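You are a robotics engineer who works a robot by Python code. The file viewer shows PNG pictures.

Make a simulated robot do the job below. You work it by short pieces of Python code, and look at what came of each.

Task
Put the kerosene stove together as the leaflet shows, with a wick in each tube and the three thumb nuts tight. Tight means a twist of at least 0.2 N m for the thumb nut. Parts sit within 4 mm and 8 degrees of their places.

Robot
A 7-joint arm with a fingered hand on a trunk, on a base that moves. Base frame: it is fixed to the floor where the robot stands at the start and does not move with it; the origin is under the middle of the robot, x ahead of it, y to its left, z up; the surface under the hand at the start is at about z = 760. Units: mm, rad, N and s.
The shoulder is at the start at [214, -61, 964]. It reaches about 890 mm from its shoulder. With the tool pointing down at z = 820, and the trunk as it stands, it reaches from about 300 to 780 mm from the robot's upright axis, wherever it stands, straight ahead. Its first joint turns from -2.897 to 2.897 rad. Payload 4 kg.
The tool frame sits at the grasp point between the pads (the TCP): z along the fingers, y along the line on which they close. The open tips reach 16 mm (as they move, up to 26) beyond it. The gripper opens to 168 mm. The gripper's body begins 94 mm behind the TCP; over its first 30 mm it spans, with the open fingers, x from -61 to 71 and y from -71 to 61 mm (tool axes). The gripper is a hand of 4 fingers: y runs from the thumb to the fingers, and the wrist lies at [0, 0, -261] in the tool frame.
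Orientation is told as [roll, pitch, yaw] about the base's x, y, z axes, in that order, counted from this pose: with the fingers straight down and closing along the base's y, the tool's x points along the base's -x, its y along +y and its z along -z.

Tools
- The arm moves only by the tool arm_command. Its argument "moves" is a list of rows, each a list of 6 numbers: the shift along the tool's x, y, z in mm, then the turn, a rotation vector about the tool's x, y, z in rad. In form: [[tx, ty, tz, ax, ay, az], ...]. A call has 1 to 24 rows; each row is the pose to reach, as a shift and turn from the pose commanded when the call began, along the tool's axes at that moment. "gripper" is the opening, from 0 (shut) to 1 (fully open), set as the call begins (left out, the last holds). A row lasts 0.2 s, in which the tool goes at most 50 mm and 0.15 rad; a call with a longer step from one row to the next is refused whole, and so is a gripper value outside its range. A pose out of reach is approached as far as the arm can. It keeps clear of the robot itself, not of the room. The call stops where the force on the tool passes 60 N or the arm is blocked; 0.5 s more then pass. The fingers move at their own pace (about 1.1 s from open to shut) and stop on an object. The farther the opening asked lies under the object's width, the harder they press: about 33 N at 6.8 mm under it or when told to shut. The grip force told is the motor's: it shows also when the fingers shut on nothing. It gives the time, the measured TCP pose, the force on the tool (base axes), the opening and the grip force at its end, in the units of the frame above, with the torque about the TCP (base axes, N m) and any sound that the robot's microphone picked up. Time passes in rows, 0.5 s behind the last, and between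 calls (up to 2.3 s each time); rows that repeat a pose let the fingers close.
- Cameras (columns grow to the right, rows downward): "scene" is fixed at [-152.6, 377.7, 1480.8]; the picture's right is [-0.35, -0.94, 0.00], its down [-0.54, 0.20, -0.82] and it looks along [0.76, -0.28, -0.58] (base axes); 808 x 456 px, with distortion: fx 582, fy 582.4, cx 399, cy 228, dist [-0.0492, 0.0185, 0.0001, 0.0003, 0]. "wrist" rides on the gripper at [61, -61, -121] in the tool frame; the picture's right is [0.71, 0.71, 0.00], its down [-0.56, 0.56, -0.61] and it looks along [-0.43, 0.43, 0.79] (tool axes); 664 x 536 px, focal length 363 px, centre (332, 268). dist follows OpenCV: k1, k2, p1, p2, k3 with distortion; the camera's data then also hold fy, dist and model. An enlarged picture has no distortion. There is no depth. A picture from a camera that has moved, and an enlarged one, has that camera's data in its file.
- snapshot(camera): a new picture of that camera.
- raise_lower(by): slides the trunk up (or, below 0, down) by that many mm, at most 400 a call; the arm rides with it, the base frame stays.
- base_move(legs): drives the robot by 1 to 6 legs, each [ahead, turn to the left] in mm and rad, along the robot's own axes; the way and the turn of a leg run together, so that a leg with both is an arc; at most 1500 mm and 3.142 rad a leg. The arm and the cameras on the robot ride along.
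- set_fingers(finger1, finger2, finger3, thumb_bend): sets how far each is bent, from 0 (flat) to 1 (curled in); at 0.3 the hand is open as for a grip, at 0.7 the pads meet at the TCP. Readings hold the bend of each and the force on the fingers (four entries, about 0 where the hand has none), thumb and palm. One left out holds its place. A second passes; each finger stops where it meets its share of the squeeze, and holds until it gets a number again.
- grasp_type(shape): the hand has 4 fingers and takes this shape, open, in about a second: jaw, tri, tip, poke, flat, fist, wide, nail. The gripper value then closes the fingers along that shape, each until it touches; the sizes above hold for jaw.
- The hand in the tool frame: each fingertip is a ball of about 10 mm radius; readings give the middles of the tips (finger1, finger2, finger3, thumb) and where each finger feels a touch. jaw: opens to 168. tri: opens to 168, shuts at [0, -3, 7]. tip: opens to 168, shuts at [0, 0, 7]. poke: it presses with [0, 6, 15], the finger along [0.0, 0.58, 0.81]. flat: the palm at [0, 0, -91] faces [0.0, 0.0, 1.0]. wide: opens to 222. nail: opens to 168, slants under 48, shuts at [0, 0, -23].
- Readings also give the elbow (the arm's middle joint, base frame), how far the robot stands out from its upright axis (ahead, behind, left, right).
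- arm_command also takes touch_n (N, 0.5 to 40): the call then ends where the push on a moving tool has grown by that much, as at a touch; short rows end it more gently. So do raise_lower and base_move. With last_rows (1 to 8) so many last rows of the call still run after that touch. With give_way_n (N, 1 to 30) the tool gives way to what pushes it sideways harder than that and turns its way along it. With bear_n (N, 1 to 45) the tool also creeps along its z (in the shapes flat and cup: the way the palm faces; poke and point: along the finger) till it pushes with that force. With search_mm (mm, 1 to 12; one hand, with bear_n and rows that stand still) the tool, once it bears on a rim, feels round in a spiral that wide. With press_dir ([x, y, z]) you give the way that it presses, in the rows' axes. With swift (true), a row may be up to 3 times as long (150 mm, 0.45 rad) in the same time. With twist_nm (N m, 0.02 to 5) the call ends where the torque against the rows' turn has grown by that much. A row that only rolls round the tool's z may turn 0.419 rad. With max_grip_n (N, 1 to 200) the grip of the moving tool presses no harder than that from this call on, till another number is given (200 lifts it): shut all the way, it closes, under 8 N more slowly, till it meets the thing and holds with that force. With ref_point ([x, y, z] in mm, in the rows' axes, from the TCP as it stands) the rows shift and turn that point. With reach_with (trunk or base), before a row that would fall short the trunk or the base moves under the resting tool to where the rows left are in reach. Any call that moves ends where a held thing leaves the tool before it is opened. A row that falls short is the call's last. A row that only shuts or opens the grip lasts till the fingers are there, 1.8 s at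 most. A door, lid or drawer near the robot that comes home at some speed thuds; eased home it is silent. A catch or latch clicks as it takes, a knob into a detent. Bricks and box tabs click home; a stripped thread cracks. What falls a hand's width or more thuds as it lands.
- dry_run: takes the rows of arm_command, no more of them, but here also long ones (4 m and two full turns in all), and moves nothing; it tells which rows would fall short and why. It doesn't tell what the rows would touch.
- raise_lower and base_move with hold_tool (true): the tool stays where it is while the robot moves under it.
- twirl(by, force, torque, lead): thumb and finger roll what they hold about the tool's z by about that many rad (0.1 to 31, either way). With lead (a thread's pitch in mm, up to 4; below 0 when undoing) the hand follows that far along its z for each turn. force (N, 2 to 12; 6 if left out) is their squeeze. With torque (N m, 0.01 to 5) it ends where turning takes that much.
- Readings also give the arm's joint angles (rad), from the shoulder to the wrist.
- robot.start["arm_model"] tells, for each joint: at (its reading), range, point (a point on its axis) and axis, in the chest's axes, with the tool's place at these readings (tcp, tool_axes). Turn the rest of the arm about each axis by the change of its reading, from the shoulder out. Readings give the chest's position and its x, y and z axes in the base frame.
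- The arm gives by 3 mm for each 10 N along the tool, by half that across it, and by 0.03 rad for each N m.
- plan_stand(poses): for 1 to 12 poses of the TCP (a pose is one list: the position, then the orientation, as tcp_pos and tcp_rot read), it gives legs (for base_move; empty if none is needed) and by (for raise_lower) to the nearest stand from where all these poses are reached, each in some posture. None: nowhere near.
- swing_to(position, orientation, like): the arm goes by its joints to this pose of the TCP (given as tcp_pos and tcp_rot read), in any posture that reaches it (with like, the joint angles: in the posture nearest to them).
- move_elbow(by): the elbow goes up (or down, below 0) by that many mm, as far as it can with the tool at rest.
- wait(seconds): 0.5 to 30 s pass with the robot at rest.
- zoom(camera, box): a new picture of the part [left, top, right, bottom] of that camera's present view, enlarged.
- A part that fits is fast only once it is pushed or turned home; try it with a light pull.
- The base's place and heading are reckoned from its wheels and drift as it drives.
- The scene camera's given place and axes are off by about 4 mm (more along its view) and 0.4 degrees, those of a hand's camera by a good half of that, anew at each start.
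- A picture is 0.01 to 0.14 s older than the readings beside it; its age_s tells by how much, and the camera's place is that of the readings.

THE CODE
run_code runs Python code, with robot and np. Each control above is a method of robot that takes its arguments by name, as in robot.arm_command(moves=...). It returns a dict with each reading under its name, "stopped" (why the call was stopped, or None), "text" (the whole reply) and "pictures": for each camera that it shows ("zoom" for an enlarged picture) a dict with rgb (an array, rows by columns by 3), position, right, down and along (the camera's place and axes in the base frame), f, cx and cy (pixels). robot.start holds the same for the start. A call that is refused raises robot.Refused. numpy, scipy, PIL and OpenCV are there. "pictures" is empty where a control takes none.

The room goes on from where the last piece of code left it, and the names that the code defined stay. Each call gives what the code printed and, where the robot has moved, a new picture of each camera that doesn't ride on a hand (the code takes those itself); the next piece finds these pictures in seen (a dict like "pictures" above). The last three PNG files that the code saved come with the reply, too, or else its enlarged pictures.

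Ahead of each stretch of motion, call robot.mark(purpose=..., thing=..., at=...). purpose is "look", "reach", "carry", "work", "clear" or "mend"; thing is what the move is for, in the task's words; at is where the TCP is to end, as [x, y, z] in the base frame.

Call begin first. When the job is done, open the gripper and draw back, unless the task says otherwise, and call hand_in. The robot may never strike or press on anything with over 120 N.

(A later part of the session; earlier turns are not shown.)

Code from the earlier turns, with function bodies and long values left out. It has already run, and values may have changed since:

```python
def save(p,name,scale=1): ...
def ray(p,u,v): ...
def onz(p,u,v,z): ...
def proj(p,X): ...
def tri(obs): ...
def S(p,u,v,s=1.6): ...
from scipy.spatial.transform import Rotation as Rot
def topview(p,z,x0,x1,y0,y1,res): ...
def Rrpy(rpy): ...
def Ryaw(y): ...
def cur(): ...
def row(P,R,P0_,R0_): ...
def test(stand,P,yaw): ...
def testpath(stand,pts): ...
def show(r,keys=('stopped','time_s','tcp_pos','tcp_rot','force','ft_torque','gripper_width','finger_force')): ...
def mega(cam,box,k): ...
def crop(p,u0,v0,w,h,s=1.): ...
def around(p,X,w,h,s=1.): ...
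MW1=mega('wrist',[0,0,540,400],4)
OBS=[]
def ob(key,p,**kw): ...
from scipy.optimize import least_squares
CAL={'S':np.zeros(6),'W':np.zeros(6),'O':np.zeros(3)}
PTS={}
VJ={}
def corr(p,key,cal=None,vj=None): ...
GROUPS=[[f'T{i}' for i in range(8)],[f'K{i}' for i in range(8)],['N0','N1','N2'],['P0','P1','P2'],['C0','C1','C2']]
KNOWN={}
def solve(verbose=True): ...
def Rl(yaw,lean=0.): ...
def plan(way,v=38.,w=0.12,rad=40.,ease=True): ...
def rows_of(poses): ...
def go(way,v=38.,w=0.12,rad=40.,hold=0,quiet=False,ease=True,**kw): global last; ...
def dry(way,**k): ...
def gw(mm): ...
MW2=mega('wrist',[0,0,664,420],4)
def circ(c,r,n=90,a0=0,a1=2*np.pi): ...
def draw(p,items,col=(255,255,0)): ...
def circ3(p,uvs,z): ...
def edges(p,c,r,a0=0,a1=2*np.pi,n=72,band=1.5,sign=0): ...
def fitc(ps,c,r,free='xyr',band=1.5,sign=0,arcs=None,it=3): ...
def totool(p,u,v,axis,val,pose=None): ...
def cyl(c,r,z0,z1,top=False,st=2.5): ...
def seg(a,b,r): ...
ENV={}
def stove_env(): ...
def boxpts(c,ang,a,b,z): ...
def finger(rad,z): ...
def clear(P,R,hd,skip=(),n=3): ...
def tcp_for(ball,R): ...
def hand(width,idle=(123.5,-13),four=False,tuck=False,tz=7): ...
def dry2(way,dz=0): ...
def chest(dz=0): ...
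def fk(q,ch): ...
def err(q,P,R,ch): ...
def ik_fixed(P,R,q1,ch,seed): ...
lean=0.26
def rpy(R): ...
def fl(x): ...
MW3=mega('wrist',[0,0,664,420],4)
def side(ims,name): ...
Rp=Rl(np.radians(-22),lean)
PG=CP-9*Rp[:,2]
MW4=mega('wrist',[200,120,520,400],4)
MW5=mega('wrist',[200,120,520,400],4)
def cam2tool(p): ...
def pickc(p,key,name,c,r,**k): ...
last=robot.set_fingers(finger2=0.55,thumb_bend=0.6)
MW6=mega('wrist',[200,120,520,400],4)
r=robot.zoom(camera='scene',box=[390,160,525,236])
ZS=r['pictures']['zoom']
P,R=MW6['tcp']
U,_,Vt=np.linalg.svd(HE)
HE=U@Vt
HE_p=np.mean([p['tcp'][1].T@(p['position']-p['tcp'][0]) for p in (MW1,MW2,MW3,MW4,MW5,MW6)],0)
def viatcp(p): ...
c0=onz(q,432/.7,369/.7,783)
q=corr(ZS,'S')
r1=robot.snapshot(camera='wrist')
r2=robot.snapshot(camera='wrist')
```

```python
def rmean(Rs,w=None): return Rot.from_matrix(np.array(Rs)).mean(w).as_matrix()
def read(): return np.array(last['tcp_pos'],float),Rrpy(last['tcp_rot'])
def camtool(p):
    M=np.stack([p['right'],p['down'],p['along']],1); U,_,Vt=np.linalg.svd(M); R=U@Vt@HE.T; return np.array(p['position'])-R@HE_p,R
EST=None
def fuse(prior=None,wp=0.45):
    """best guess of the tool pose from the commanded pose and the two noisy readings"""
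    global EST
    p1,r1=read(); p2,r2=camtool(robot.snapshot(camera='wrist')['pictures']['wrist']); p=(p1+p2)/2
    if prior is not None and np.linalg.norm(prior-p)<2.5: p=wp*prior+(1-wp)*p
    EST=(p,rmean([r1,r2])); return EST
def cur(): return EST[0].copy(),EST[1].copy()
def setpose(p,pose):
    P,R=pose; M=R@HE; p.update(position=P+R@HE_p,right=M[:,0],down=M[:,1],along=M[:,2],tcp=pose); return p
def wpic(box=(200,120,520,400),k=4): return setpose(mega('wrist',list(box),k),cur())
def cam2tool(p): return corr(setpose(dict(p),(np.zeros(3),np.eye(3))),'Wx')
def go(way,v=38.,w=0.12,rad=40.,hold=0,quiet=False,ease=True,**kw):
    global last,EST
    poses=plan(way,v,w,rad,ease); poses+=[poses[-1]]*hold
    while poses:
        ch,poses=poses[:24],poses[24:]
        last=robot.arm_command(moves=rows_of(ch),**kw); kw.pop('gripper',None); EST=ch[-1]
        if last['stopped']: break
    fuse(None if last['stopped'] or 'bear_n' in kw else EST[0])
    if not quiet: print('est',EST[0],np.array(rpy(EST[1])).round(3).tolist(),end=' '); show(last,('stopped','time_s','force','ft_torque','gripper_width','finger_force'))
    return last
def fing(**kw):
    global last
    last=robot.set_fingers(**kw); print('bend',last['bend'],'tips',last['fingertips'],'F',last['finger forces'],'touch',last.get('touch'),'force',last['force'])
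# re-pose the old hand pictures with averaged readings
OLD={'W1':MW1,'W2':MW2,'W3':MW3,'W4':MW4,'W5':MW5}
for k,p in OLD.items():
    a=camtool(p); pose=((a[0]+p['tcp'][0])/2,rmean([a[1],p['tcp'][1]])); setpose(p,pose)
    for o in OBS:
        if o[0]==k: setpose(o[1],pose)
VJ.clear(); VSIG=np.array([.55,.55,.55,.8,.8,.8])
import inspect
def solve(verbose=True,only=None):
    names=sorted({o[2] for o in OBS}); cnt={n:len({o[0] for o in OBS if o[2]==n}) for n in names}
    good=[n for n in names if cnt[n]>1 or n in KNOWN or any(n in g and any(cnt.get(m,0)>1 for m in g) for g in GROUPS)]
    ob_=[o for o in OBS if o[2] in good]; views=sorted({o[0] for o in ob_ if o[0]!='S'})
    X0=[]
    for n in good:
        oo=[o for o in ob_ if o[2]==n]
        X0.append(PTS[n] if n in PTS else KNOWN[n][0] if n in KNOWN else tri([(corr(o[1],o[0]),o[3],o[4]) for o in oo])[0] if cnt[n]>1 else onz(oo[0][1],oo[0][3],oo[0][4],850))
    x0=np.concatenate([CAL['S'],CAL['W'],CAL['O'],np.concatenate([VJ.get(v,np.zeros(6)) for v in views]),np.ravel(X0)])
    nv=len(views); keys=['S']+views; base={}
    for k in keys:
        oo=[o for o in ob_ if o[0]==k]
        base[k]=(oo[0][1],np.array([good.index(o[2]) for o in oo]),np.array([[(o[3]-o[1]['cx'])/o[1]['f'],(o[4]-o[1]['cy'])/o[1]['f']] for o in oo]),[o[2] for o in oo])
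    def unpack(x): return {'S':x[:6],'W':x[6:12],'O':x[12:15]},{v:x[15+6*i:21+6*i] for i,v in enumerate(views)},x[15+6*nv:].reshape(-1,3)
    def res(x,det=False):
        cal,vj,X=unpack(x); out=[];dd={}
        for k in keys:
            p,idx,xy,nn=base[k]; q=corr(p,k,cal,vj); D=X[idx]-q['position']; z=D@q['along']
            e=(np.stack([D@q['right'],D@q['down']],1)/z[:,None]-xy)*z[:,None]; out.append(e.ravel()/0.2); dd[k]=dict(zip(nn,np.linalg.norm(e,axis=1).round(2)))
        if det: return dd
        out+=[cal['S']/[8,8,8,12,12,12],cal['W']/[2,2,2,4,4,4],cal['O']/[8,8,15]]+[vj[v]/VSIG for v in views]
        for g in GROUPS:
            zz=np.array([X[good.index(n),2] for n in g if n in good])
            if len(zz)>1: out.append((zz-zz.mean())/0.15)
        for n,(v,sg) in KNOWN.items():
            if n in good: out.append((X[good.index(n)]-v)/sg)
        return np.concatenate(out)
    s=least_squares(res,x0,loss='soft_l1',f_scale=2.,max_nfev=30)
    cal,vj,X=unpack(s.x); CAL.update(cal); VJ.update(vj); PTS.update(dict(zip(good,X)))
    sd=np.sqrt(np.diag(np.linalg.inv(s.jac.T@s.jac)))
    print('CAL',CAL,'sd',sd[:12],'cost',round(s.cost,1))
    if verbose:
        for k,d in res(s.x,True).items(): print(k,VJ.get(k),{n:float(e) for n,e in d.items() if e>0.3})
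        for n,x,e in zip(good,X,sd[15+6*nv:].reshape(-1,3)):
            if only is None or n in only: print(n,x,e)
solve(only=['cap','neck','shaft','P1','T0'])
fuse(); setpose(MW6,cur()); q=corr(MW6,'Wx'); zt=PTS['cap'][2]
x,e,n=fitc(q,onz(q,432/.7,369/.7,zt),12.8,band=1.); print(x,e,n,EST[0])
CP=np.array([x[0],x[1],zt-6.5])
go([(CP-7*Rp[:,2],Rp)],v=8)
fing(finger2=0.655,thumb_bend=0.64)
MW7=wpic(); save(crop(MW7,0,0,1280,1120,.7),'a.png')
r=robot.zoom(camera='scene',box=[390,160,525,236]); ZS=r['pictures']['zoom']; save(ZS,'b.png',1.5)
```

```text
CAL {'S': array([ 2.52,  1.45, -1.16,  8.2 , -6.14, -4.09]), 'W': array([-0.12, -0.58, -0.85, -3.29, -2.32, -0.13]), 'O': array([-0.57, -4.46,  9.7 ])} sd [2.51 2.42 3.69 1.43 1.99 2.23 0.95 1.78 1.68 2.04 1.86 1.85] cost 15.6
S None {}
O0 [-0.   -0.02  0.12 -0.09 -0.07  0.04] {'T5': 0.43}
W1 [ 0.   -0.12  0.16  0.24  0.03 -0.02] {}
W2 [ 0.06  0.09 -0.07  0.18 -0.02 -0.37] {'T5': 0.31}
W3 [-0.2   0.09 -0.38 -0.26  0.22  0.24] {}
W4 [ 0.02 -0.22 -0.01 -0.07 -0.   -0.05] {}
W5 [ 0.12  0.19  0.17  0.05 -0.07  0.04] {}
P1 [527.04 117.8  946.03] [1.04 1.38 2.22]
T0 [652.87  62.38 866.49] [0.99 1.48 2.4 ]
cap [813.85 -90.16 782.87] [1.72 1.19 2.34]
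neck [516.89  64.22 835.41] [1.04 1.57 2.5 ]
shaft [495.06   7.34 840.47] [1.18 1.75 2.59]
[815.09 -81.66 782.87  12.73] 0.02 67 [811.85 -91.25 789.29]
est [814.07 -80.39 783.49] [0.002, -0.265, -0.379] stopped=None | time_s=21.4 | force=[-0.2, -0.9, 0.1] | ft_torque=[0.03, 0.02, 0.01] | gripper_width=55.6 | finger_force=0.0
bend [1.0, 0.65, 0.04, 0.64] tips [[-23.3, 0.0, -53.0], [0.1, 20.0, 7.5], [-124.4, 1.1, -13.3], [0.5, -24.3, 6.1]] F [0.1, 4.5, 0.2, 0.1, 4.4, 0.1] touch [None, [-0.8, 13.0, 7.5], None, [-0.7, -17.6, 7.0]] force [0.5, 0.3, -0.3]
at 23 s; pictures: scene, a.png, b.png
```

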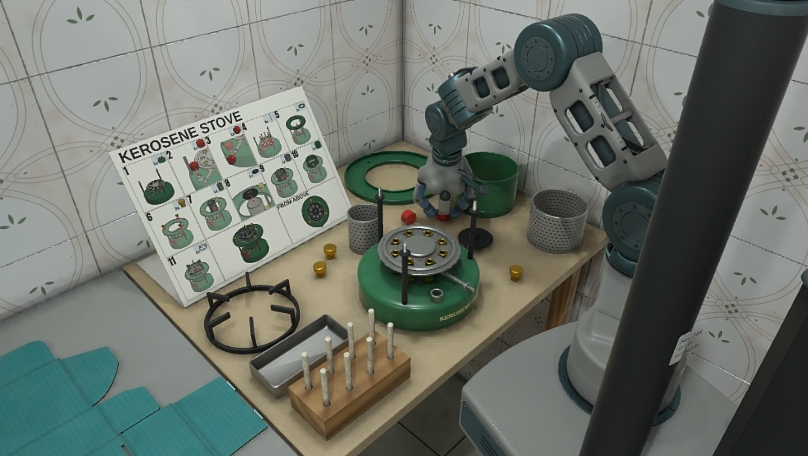

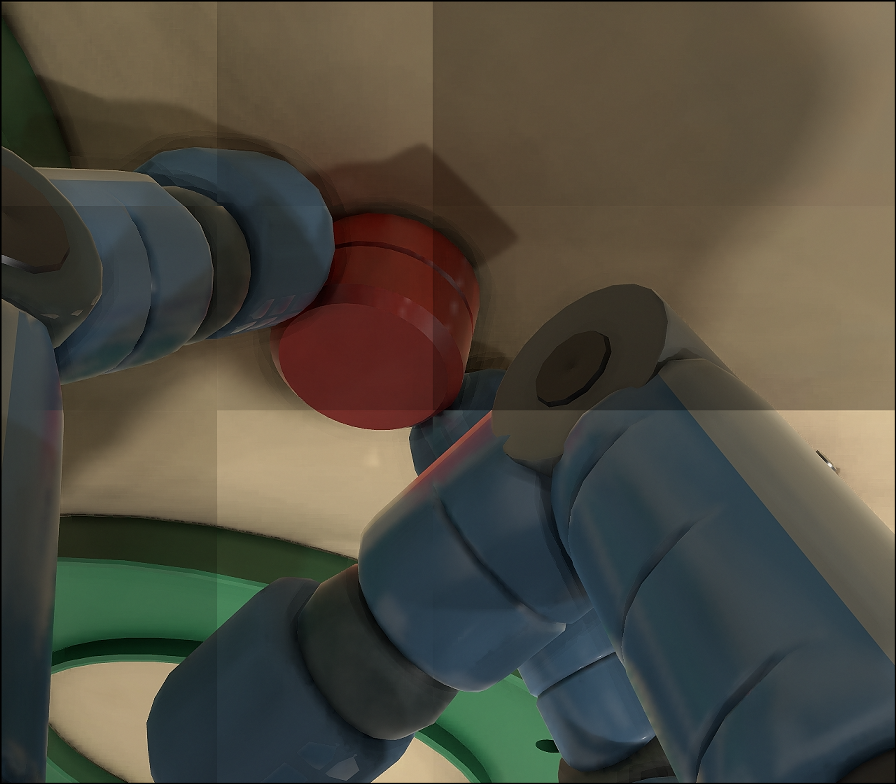

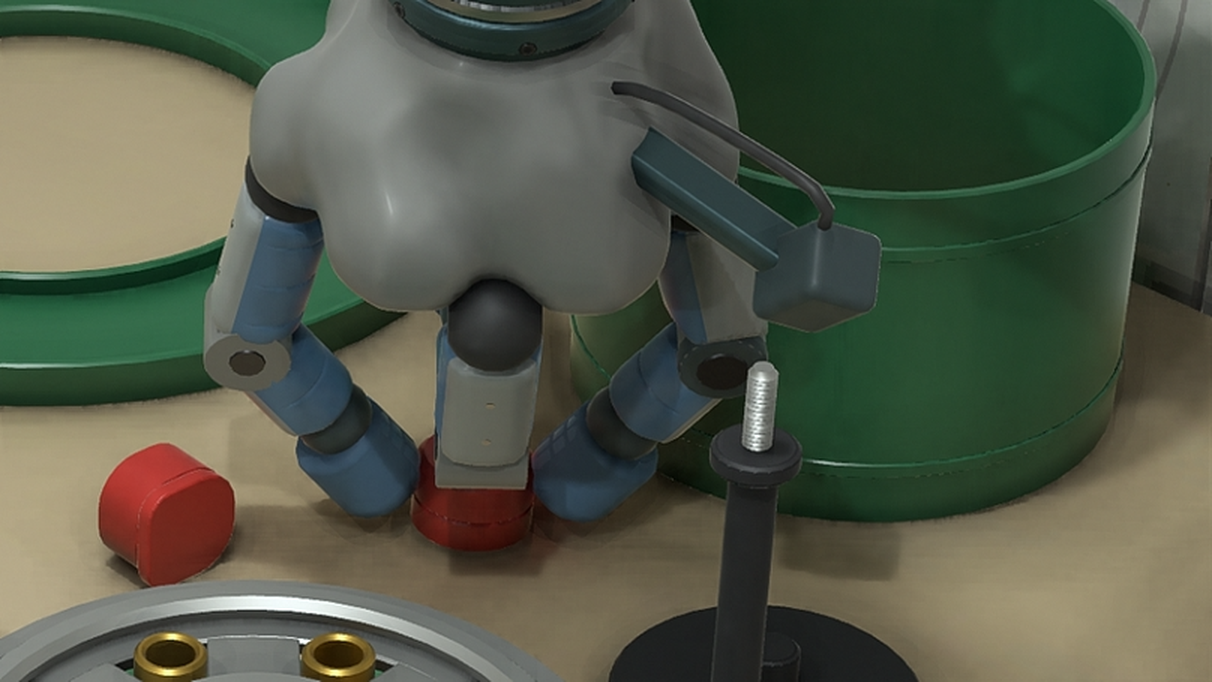

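```python
fing(finger2=0.66,thumb_bend=0.653); fuse(EST[0])
MW7=wpic(); q=corr(MW7,'Wx')
x,e,n=fitc(q,onz(q,362/.7,367/.7,zt),12.8,band=1.2); print(x,e,n)
P,R=cur(); CAPT=R.T@(x[:3]-P); print('cap top in tool',CAPT,'axis',R.T@[0,0,1.])
save(draw(q,[circ(x[:3],x[3],40),circ(x[:3]-[0,0,2],14.7,40),circ(x[:3]-[0,0,19],14.7,40)]),'a.png',0.8)
```

```text
bend [1.0, 0.61, 0.04, 0.65] tips [[-23.3, 0.0, -53.0], [0.1, 25.5, 9.9], [-124.4, 1.1, -13.3], [0.1, -15.9, 4.4]] F [0.0, 12.7, 0.0, 0.0, 13.6, 0.0] touch [None, [0.2, 20.1, 9.1], None, [-1.6, -10.1, 5.6]] force [-0.9, -0.4, 3.2]
[816.75 -81.61 782.87  12.78] 0.24 49
cap top in tool [-1.88 -0.23  2.05] axis [-0.26  0.   -0.97]
at 24 s; pictures: scene, a.png
```

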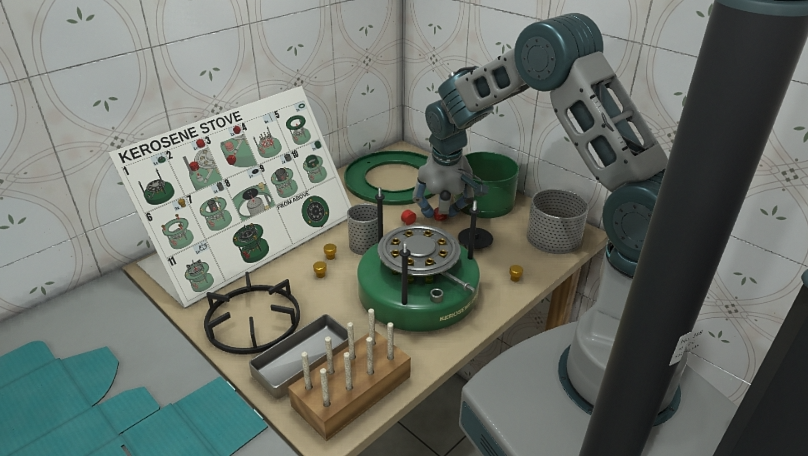

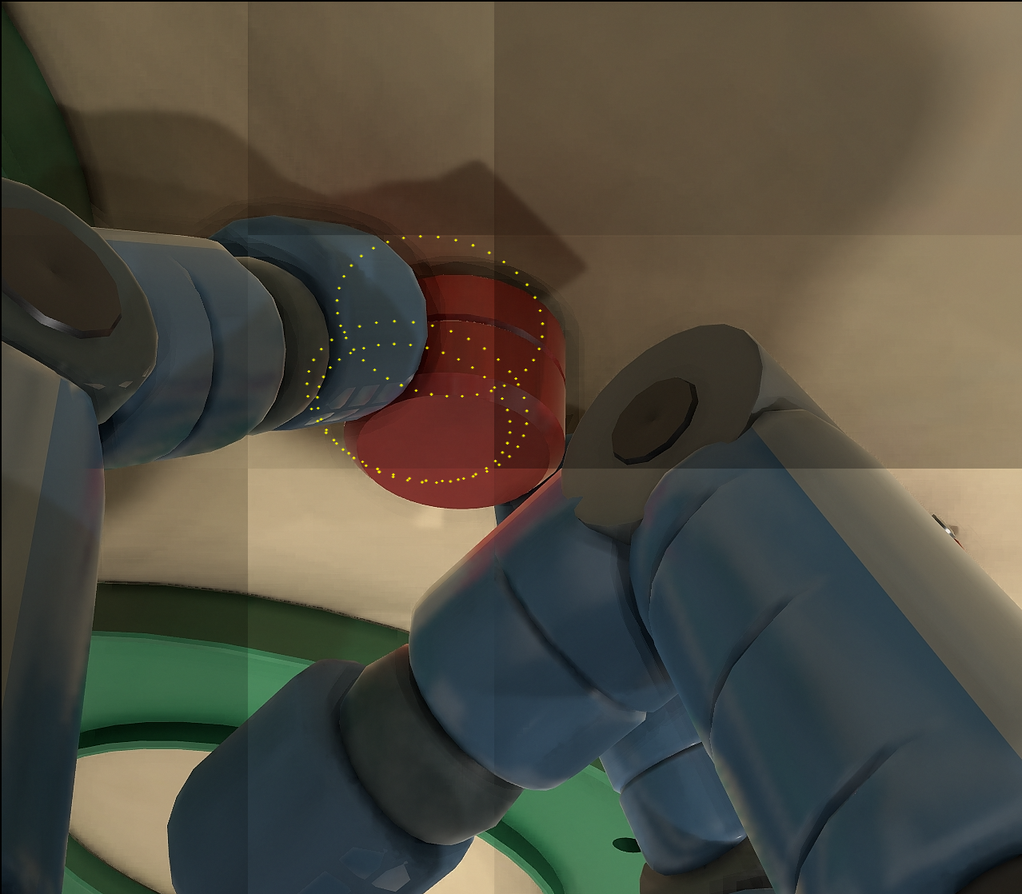

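```python
fing(finger2=0.65,thumb_bend=0.635); fuse(EST[0])
MW7=wpic(); q=corr(MW7,'Wx')
x,e,n=fitc(q,onz(q,362/.7,367/.7,zt),12.8,band=1.2); print(x,e,n)
P,R=cur(); CAPT=R.T@(x[:3]-P); print('cap top in tool',CAPT,'axis',R.T@[0,0,1.])
save(draw(q,[circ(x[:3],x[3],40),circ(x[:3]-[0,0,2],14.7,40),circ(x[:3]-[0,0,19],14.7,40)]),'a.png',0.8)
r=robot.zoom(camera='scene',box=[390,160,525,236]); ZS=r['pictures']['zoom']; save(ZS,'b.png',1.5)
```

```text
bend [1.0, 0.63, 0.04, 0.66] tips [[-23.3, 0.0, -53.0], [0.3, 24.1, 6.8], [-124.4, 1.1, -13.3], [-0.4, -19.7, 8.5]] F [0.0, 5.0, 0.0, 0.1, 6.1, 0.0] touch [None, [0.3, 16.8, 7.0], None, [0.0, -13.2, 8.0]] force [-0.4, -1.5, 1.8]
[817.43 -81.18 782.87  12.57] 0.27 52
cap top in tool [-1.96  0.59  2.29] axis [-0.26  0.   -0.97]
at 25 s; pictures: scene, a.png, b.png
```

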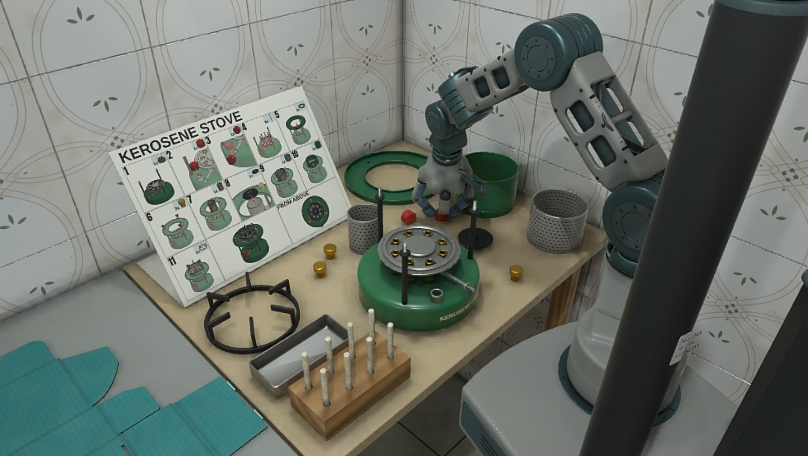

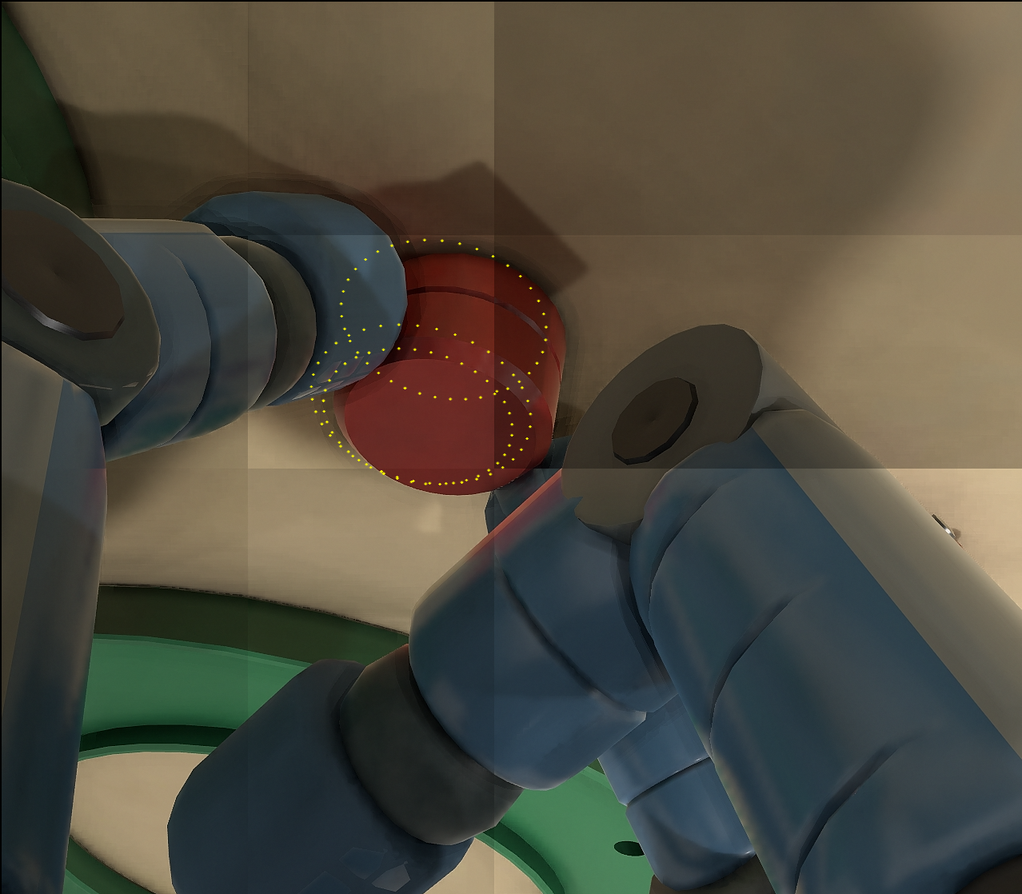

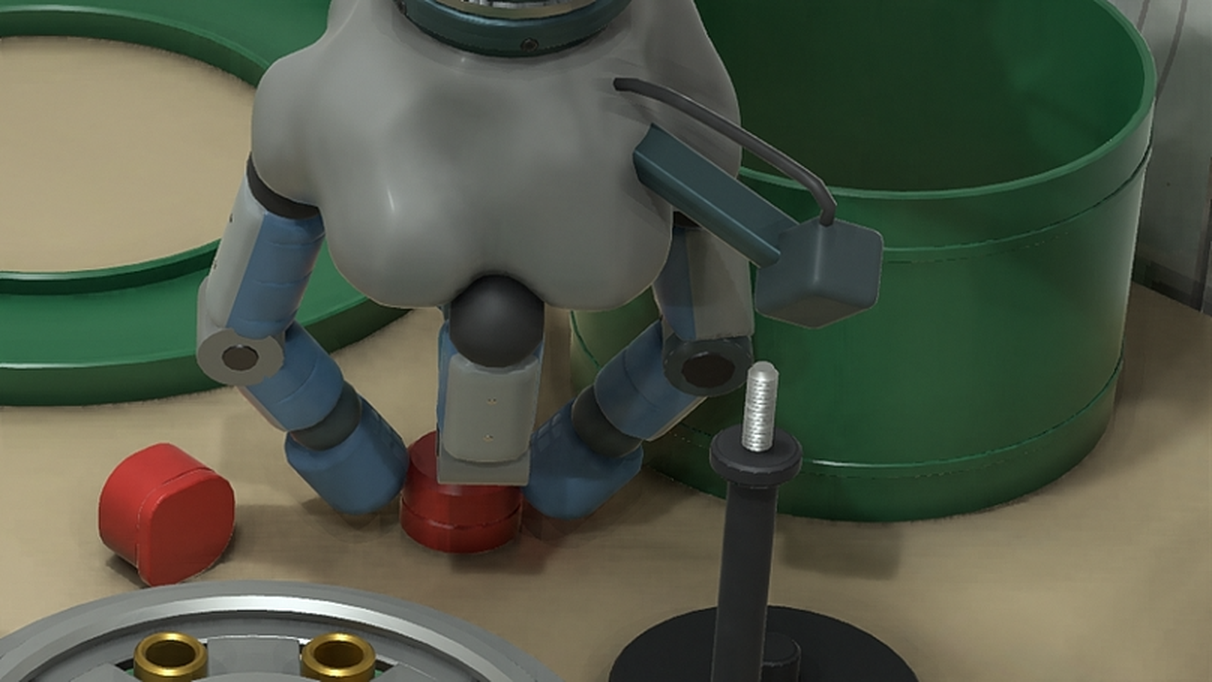

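```python
def checkpath(way,hd,skip=(),v=8,**k):
    ps=plan(way,v=v,w=0.03,ease=False,**k); worst={}
    for P,R in ps:
        for d,a,b in clear(P,R,hd,skip,n=4):
            if d<worst.get(a,(15,))[0]: worst[a]=(d,b,P.round(0).tolist())
    print('clearance',worst)
TZ=763.8; CEN=np.mean([PTS[f'T{i}'] for i in range(8)],0); stove_env(); NK=PTS['neck']
P,R=cur(); Rn=Rl(np.radians(5),lean)
PN=NK+[0,0,19+25]-Rn@np.array([-2,2.2,2.])
way=[(P+[0,0,110],Rp),([700,0,985],Rl(np.radians(-8),lean)),([540,50,985],Rn),(PN+[-5,-3,60],Rn),(PN,Rn)]
checkpath(way,hand(26,tuck=True),skip=('cap','table')); dry(way)
checkpath(way+[(PN-[0,0,35],Rn)],hand(26,tuck=True),skip=('cap','table'))
```

```text
clearance {'drum': (12.0, 'th', [815.0, -81.0, 801.0]), 'post1': (6.5, 'f2', [515.0, 62.0, 881.0]), 'plate': (11.4, 'th', [515.0, 62.0, 881.0])}
every row is in reach
clearance {'drum': (12.1, 'th', [815.0, -81.0, 792.0]), 'post1': (7.0, 'f2', [514.0, 62.0, 878.0]), 'plate': (8.5, 'th', [515.0, 62.0, 870.0]), 'shaft': (0.9, 'th', [515.0, 62.0, 846.0]), 'tank': (6.1, 'th', [515.0, 62.0, 846.0]), 'boss': (9.7, 'f3', [515.0, 62.0, 846.0])}
at 25 s; pictures: scene
```

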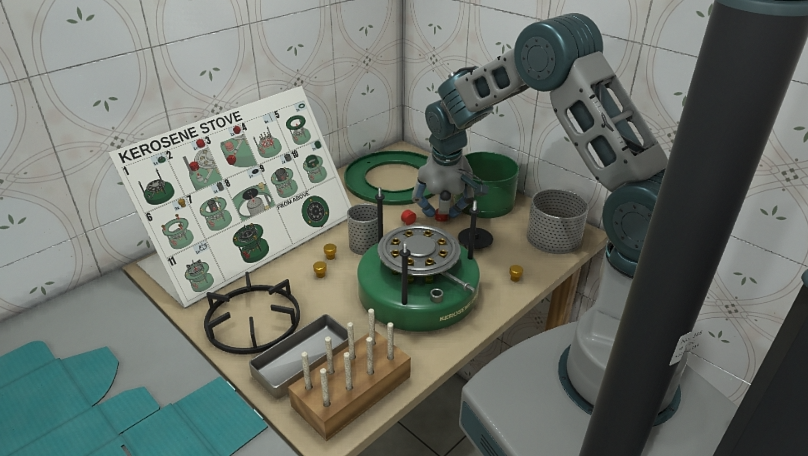

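```python
robot.mark(purpose='carry',thing='filler cap',at=fl(PN-[0,0,33]))
go(way[:3]+[(PN+[-4,-2,55],Rn),(PN+[-2,-1,20],Rn)],v=34); print(last['joint angles'],last['fingertips'],last['finger forces'])
MW8=wpic((100,40,560,400)); save(MW8,'a.png',0.7)
MS5=mega('scene',[370,215,505,340],6); save(MS5,'b.png',1.4)
```

```text
est [510.93  63.16 901.25] [0.001, -0.253, 0.085] stopped=None | time_s=29.2 | force=[0.2, 0.2, -0.9] | ft_torque=[0.03, 0.0, 0.03] | gripper_width=49.0 | finger_force=4.1
[0.777, -1.948, -0.108, 2.382, 0.332, 0.75, -0.585] [[-23.3, 0.0, -53.0], [0.3, 24.1, 6.8], [-124.4, 1.1, -13.3], [-1.0, -19.6, 4.0]] [0.0, 3.9, 0.1, 0.0, 3.9, 0.0]
at 29 s; pictures: scene, a.png, b.png
```

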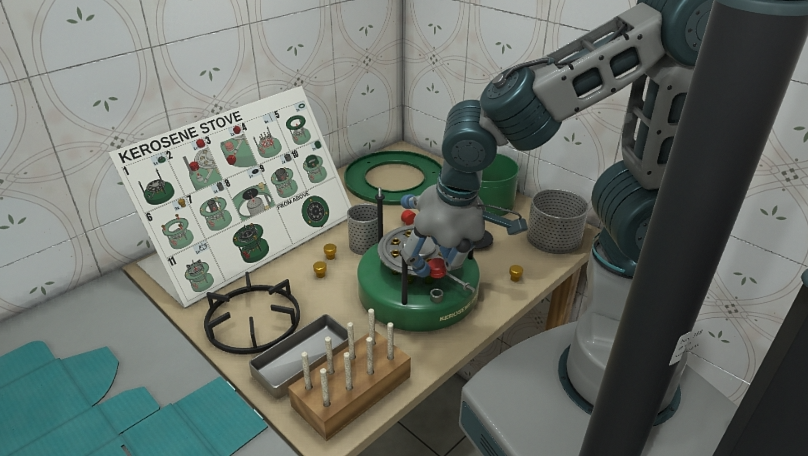

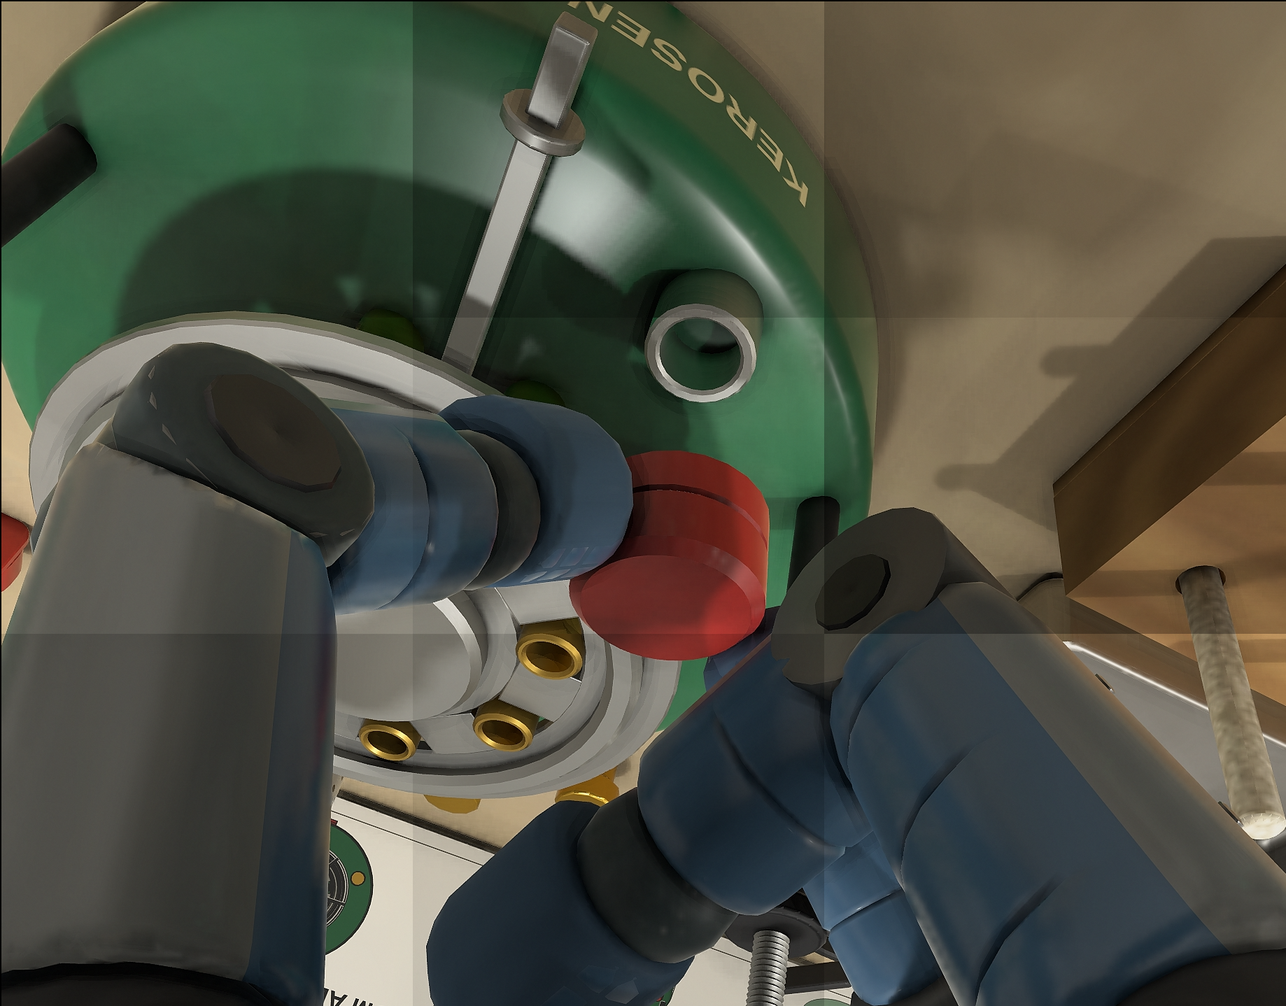

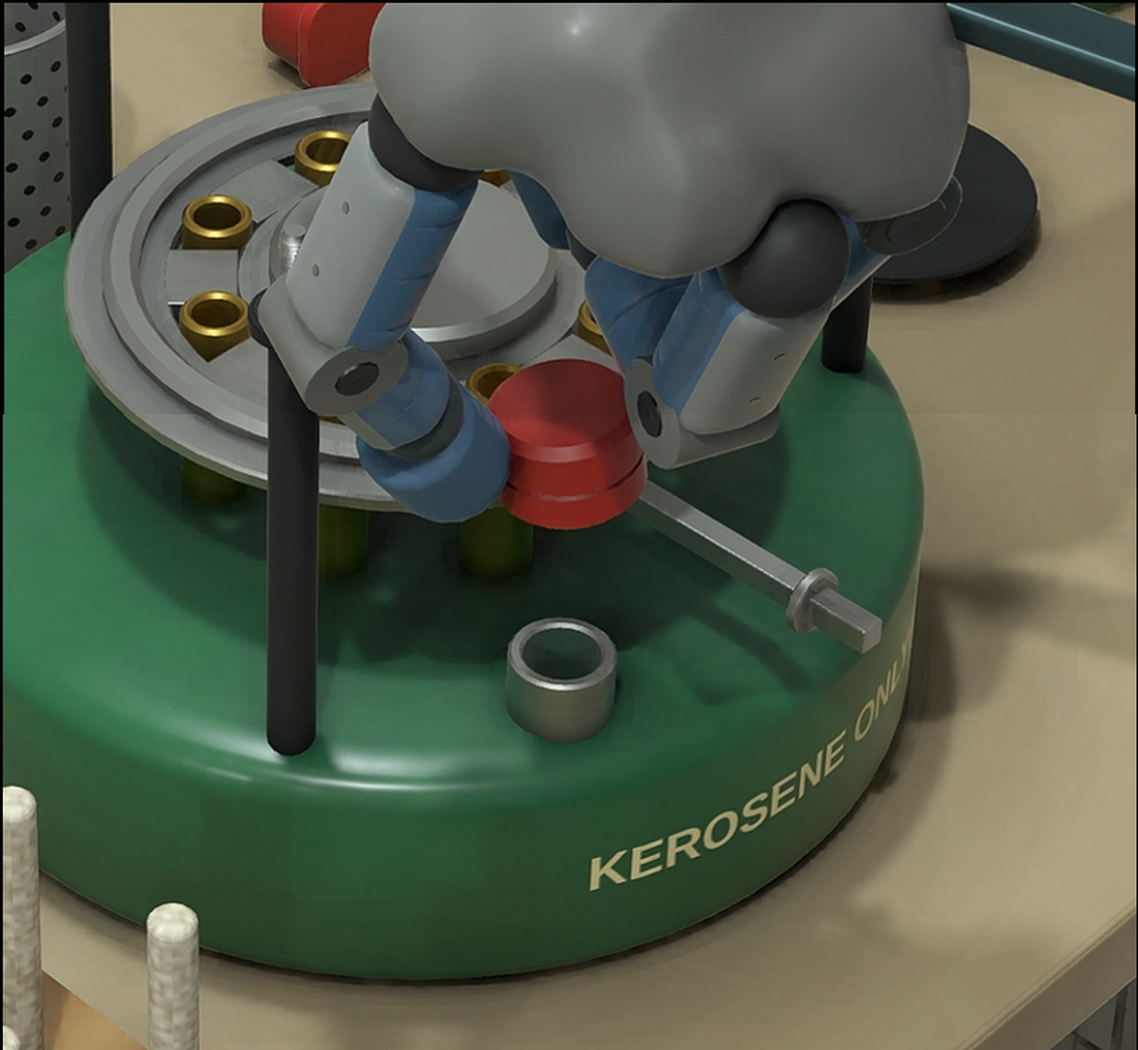

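```python
q=corr(MW8,'Wx')
for n in ('neck','T1','T2','T3','K0','K4','shaft','L2','L3'): print(n,proj(q,PTS[n])*.7)
Bw=crop(MW8,680,0,520,980,1.3); Bs=crop(MS5,320,220,360,330,2.6); print(side([Bw,Bs],'a.png'))
```

```text
neck [692.79 363.85]
T1 [382.88 747.02]
T2 [497.81 737.11]
T3 [543.1  662.45]
K0 [1459.   729.7]
K4 [1252.97  830.62]
shaft [561.4   38.23]
L2 [353.46 877.87]
L3 [259.9  845.33]
[   0  676 1612]
at 29 s; pictures: a.png
```

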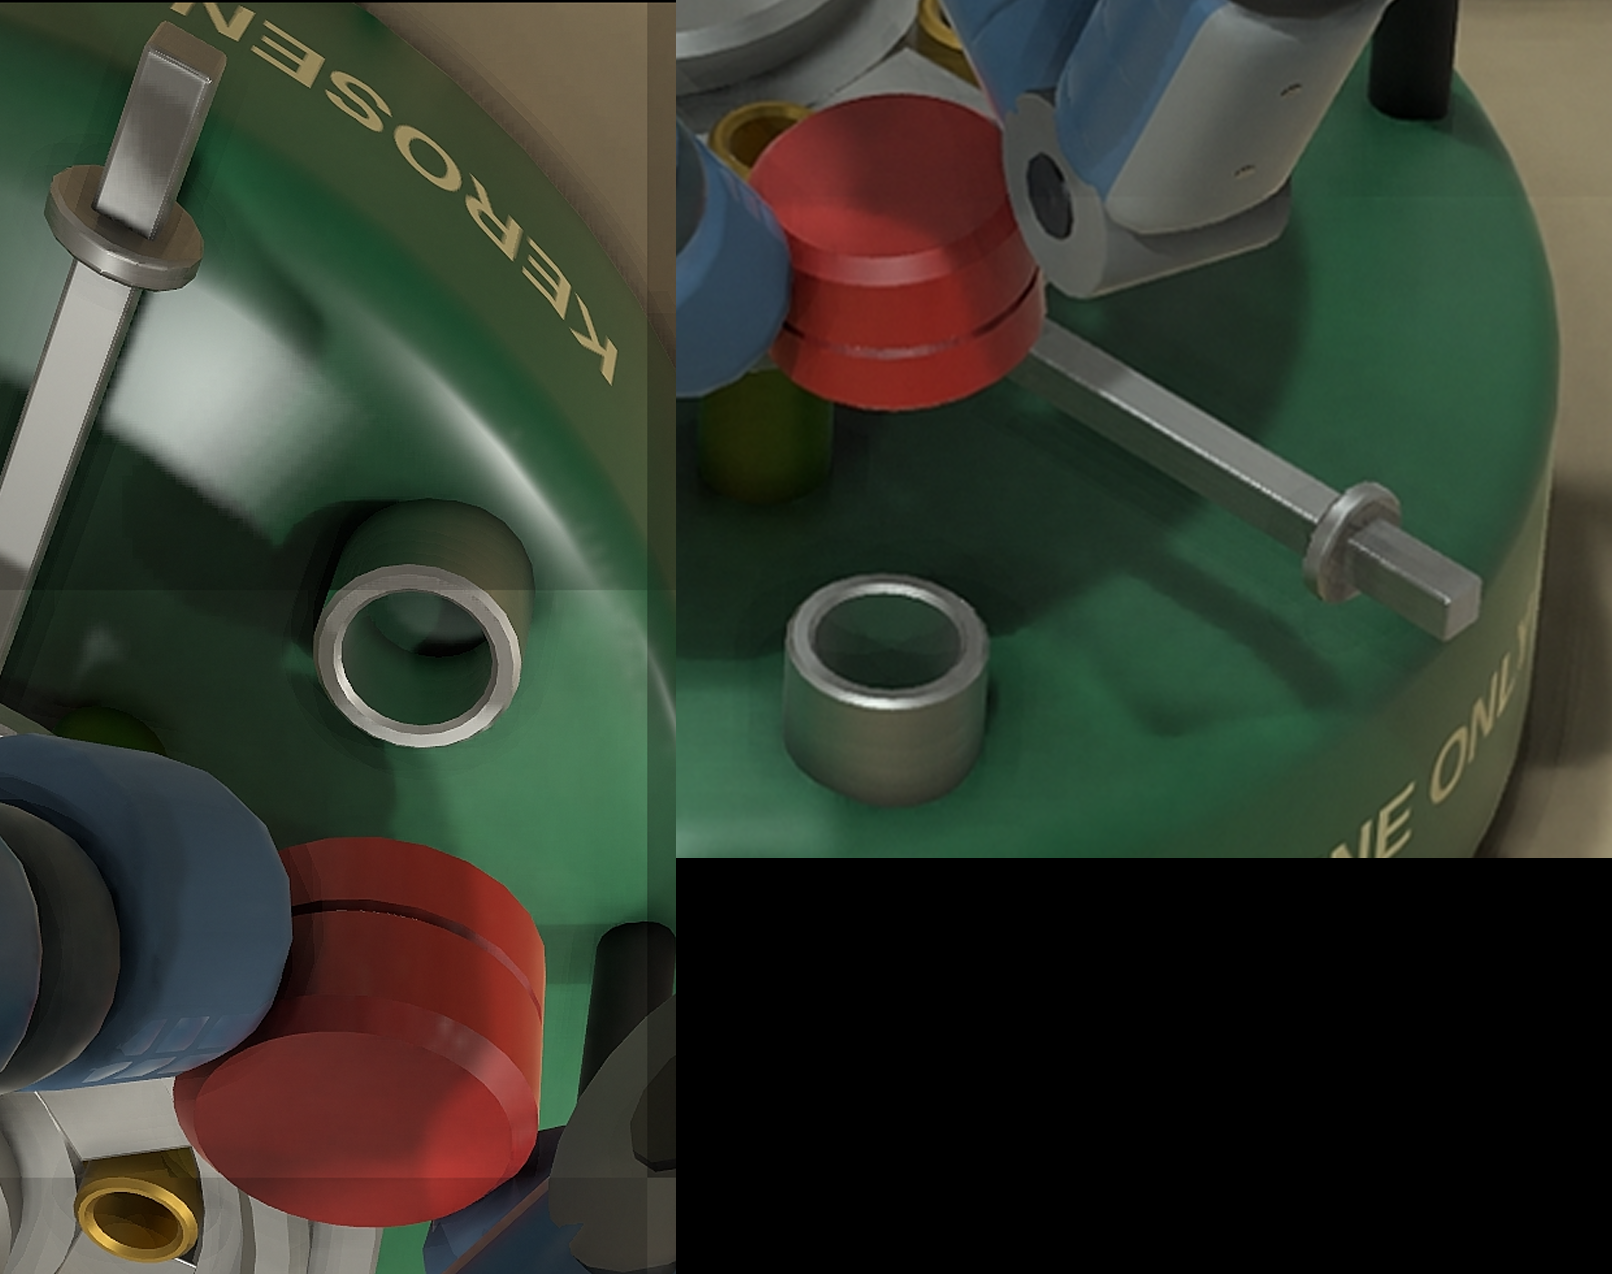

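```python
OBS[:]=[o for o in OBS if not(o[0]=='S' and o[2] in('shaft','neck'))]
ob('W8',Bw,neck=(415.5,657.5),shaft=(186,52),T3=(136,1221)); ob('S',Bs,shaft=(787.5,611),neck=(211,640))
ob('W8',MW8,T2=(503/.7,730/.7),T1=(388/.7,743/.7),K4=(1263/.7,825/.7),L2=(358/.7,878/.7))
solve(only=['cap','neck','shaft','P1','T0','K4'])
def tcirc(c,ax,r,n=180):
    e=np.cross(ax,[1,0,0.]) if abs(ax[0])<.9 else np.cross(ax,[0,1,0.]); e/=np.linalg.norm(e); f=np.cross(ax,e); a=np.linspace(0,2*np.pi,n)
    return c+r*(np.outer(np.cos(a),e)+np.outer(np.sin(a),f))
def pdist(uv,pts):
    a,b=uv[:-1],uv[1:]; d=b-a; out=[]
    for p in pts:
        t=np.clip(((p-a)*d).sum(1)/(d*d).sum(1),0,1); D=p-(a+t[:,None]*d); n=np.linalg.norm(D,axis=1); i=np.argmin(n); out.append(n[i]*np.sign(d[i,0]*D[i,1]-d[i,1]*D[i,0]))
    return np.array(out)
def fitbody(data,c0,ax0=(0,0),shift=None):
    """data: (picture, depth below the top, radius, points). shift: picture allowed a small offset"""
    def res(x):
        ax=np.array([x[3],x[4],1.]); ax/=np.linalg.norm(ax); out=[]
        for p,h,r,pts in data:
            c=x[:3]-ax*h+(x[5:8] if p is shift else 0); out.append(pdist(proj(p,tcirc(c,ax,r)),np.array(pts,float))*np.linalg.norm(c-p['position'])/p['f'])
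        return np.concatenate(out+[x[5:8]*0.3])
    s=least_squares(res,np.r_[c0,ax0,0,0,0],loss='soft_l1',f_scale=.3); ax=np.array([s.x[3],s.x[4],1.]); ax/=np.linalg.norm(ax)
    print('top',s.x[:3],'axis',ax.round(3).tolist(),'shift',s.x[5:],'rms',np.sqrt(np.mean(s.fun**2)).round(2)); return s.x[:3],ax
qw=corr(Bw,'W8'); qs=corr(Bs,'S'); o=lambda L:[(u-676,v) for u,v in L]
ct,ax=fitbody([(qw,0,12.75,[(195,1108),(330,1032),(380,1226),(260,1190),(450,1070),(512,1155)]),(qw,2,14.7,[(174,1095),(370,995),(480,1040),(538,1130)]),(qw,19,14.7,[(290,848),(365,837),(470,867),(530,920)]),
 (qs,0,12.75,o([(900,94),(875,257),(790,230),(985,215),(980,112)])),(qs,2,14.7,o([(880,285),(800,270),(990,245)])),(qs,19,14.7,o([(900,410),(800,382),(1000,372),(1043,320)]))],cur()[0],shift=qs)
side([draw(p,[tcirc(ct-ax*h,ax,r,40) for h,r in ((0,12.75),(2,14.7),(19,14.7))]) for p in (qw,qs)],'a.png')
```

```text
CAL {'S': array([ 4.15,  3.93, -4.47,  8.29, -6.61, -5.27]), 'W': array([-0.64, -2.61, -0.69, -2.37, -1.46, -1.01]), 'O': array([-1.73, -3.76,  9.07])} sd [2.04 2.18 2.31 1.21 1.82 1.8  0.88 1.78 1.38 1.73 1.65 1.58] cost 25.3
S None {'shaft': 0.35}
O0 [-0.01 -0.02  0.12 -0.01 -0.23  0.03] {'T5': 0.48, 'T6': 0.31, 'shaft': 0.34}
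W1 [-0.31  0.23  0.36  0.4   0.13 -0.05] {}
W2 [ 0.01 -0.04 -0.15  0.12 -0.08 -0.11] {}
W3 [-0.23  0.15 -0.27 -0.17  0.2   0.33] {}
W4 [-0.11 -0.22 -0.12 -0.07  0.06 -0.05] {}
W5 [-0.04  0.15 -0.01  0.03  0.01  0.04] {}
W8 [ 0.93 -0.25  0.08 -0.15 -0.01 -0.31] {'T2': 0.4}
K4 [467.11 193.04 874.88] [1.07 1.07 2.12]
P1 [526.43 116.67 943.13] [0.98 1.01 2.06]
T0 [653.04  61.03 863.15] [0.93 1.04 2.11]
cap [813.1  -91.26 780.61] [1.28 1.02 2.25]
neck [516.19  62.63 831.52] [0.96 1.02 2.15]
shaft [493.53   5.9  837.62] [0.97 1.02 2.2 ]
top [513.15  66.47 898.96] axis [0.014, 0.14, 0.99] shift [ 0.02  0.46 -0.11] rms 0.24
at 29 s; pictures: a.png
```

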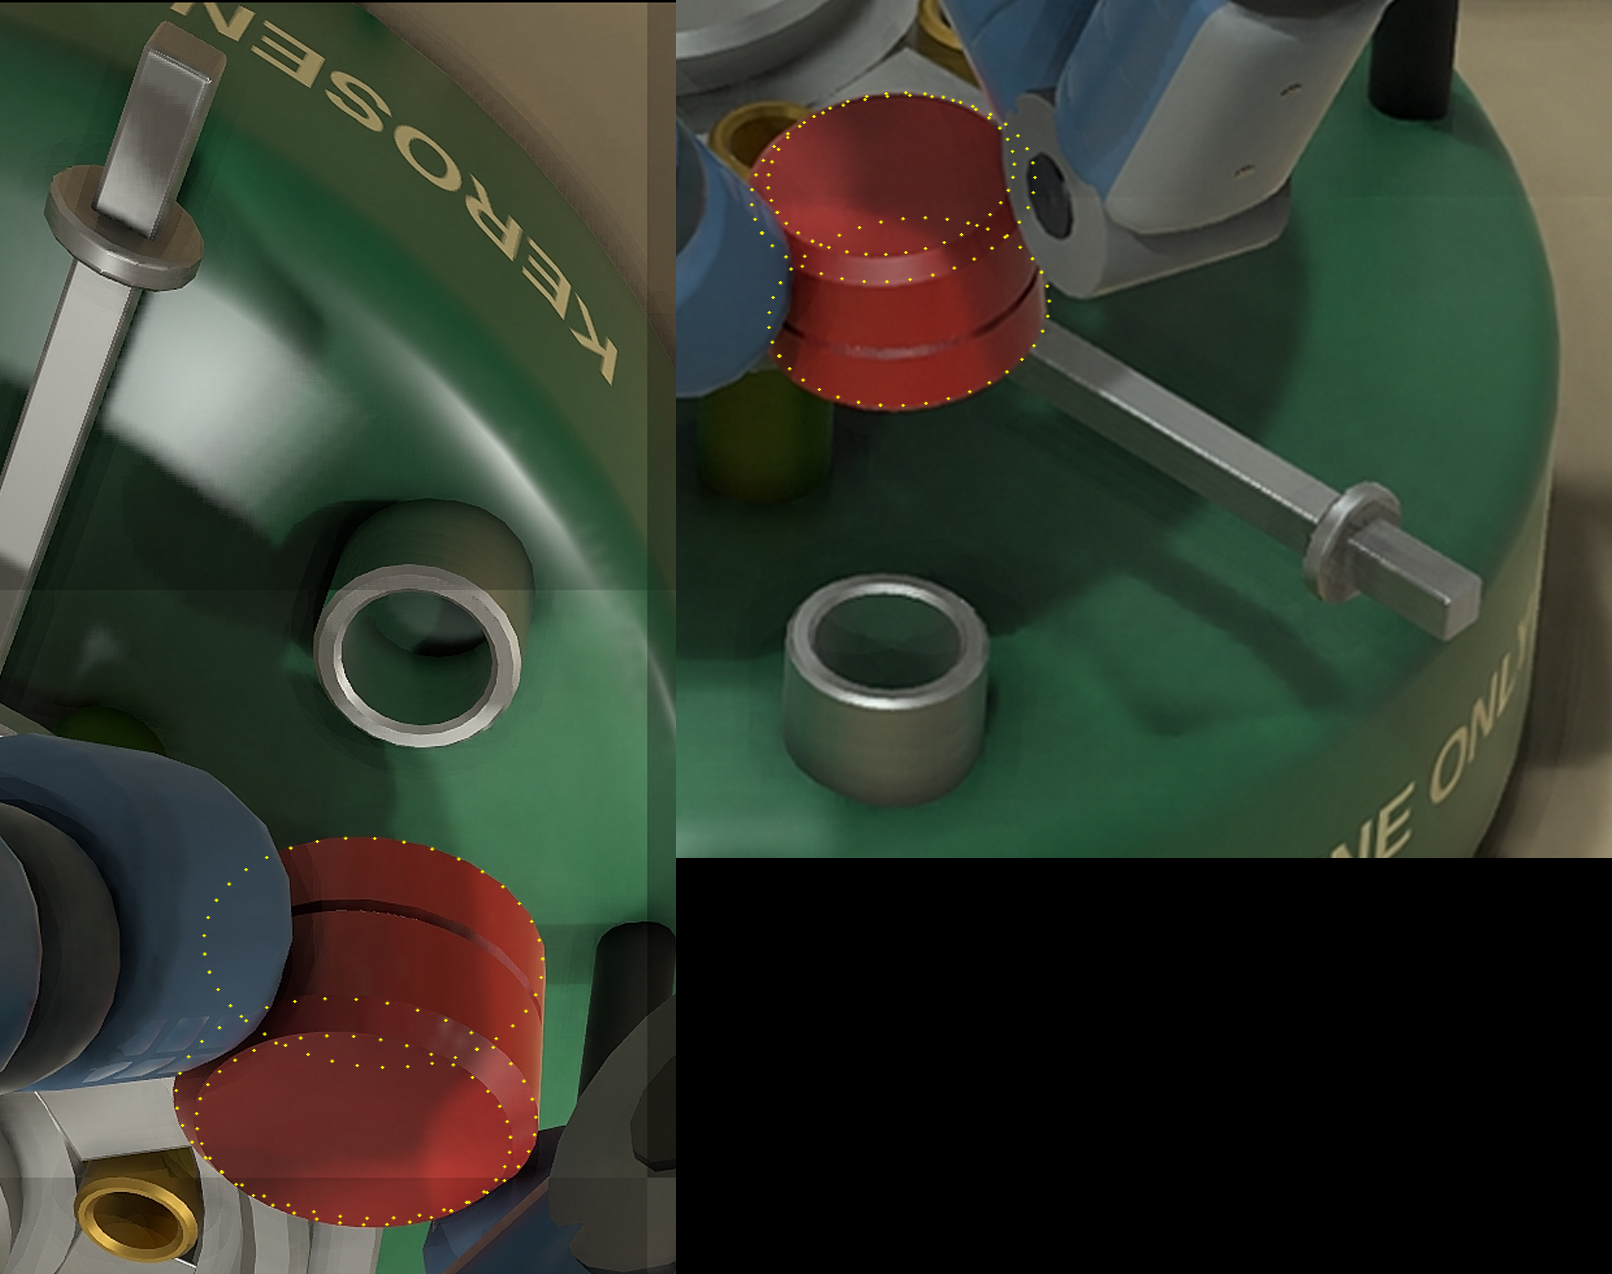

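```python
def align(a,b):
    v=np.cross(a,b); s=np.linalg.norm(v); return Rot.from_rotvec(v/max(s,1e-9)*np.arctan2(s,np.dot(a,b))).as_matrix()
def vj(key): return VJ[key][:3] if key in VJ else np.zeros(3)
TZ=761.5; CEN=np.mean([PTS[f'T{i}'] for i in range(8)],0); stove_env(); NK=PTS['neck']
ENV['plate']=cyl(CEN,73,CEN[2]-7,CEN[2]-4,True); ENV['tank']=cyl(CEN,113,TZ,818,True,4)
P,R=cur(); Q=align(ax,[0,0,1.]); R2=Q@R; cb=ct-19*ax
P2=NK+[0,0,3]+Q@(P+vj('W8')-cb)-vj('W8'); print(P2,rpy(R2))
way=[(P2+[-1,0,18],R2),(P2,R2)]
checkpath(way+[(P2-[0,0,13],R2)],hand(26,tuck=True,tz=5.5),skip=('cap',)); print(dry2(way+[(P2-[0,0,13],R2)]))
go(way,v=12,w=0.06)
MW9=wpic((200,120,460,380)); MS6=mega('scene',[370,250,505,326],6)
side([crop(MW9,150,100,700,800,1.1),around(MS6,NK,400,400,2.2)],'a.png')
```

```text
[513.94  59.02 855.26] [0.14571339735943065, -0.2767880688077271, 0.04680564097389326]
clearance {'post1': (8.1, 'f2', [511.0, 62.0, 896.0]), 'plate': (10.1, 'th', [513.0, 59.0, 865.0]), 'shaft': (-2.7, 'th', [514.0, 59.0, 842.0]), 'tank': (4.9, 'th', [514.0, 59.0, 842.0]), 'boss': (11.3, 'f3', [514.0, 59.0, 842.0])}
every row is in reach
est [514.46  58.19 854.81] [0.143, -0.281, 0.048] stopped=None | time_s=31.4 | force=[0.2, -0.3, -0.3] | ft_torque=[-0.03, -0.01, -0.01] | gripper_width=49.0 | finger_force=3.7
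at 31 s; pictures: scene, a.png
```

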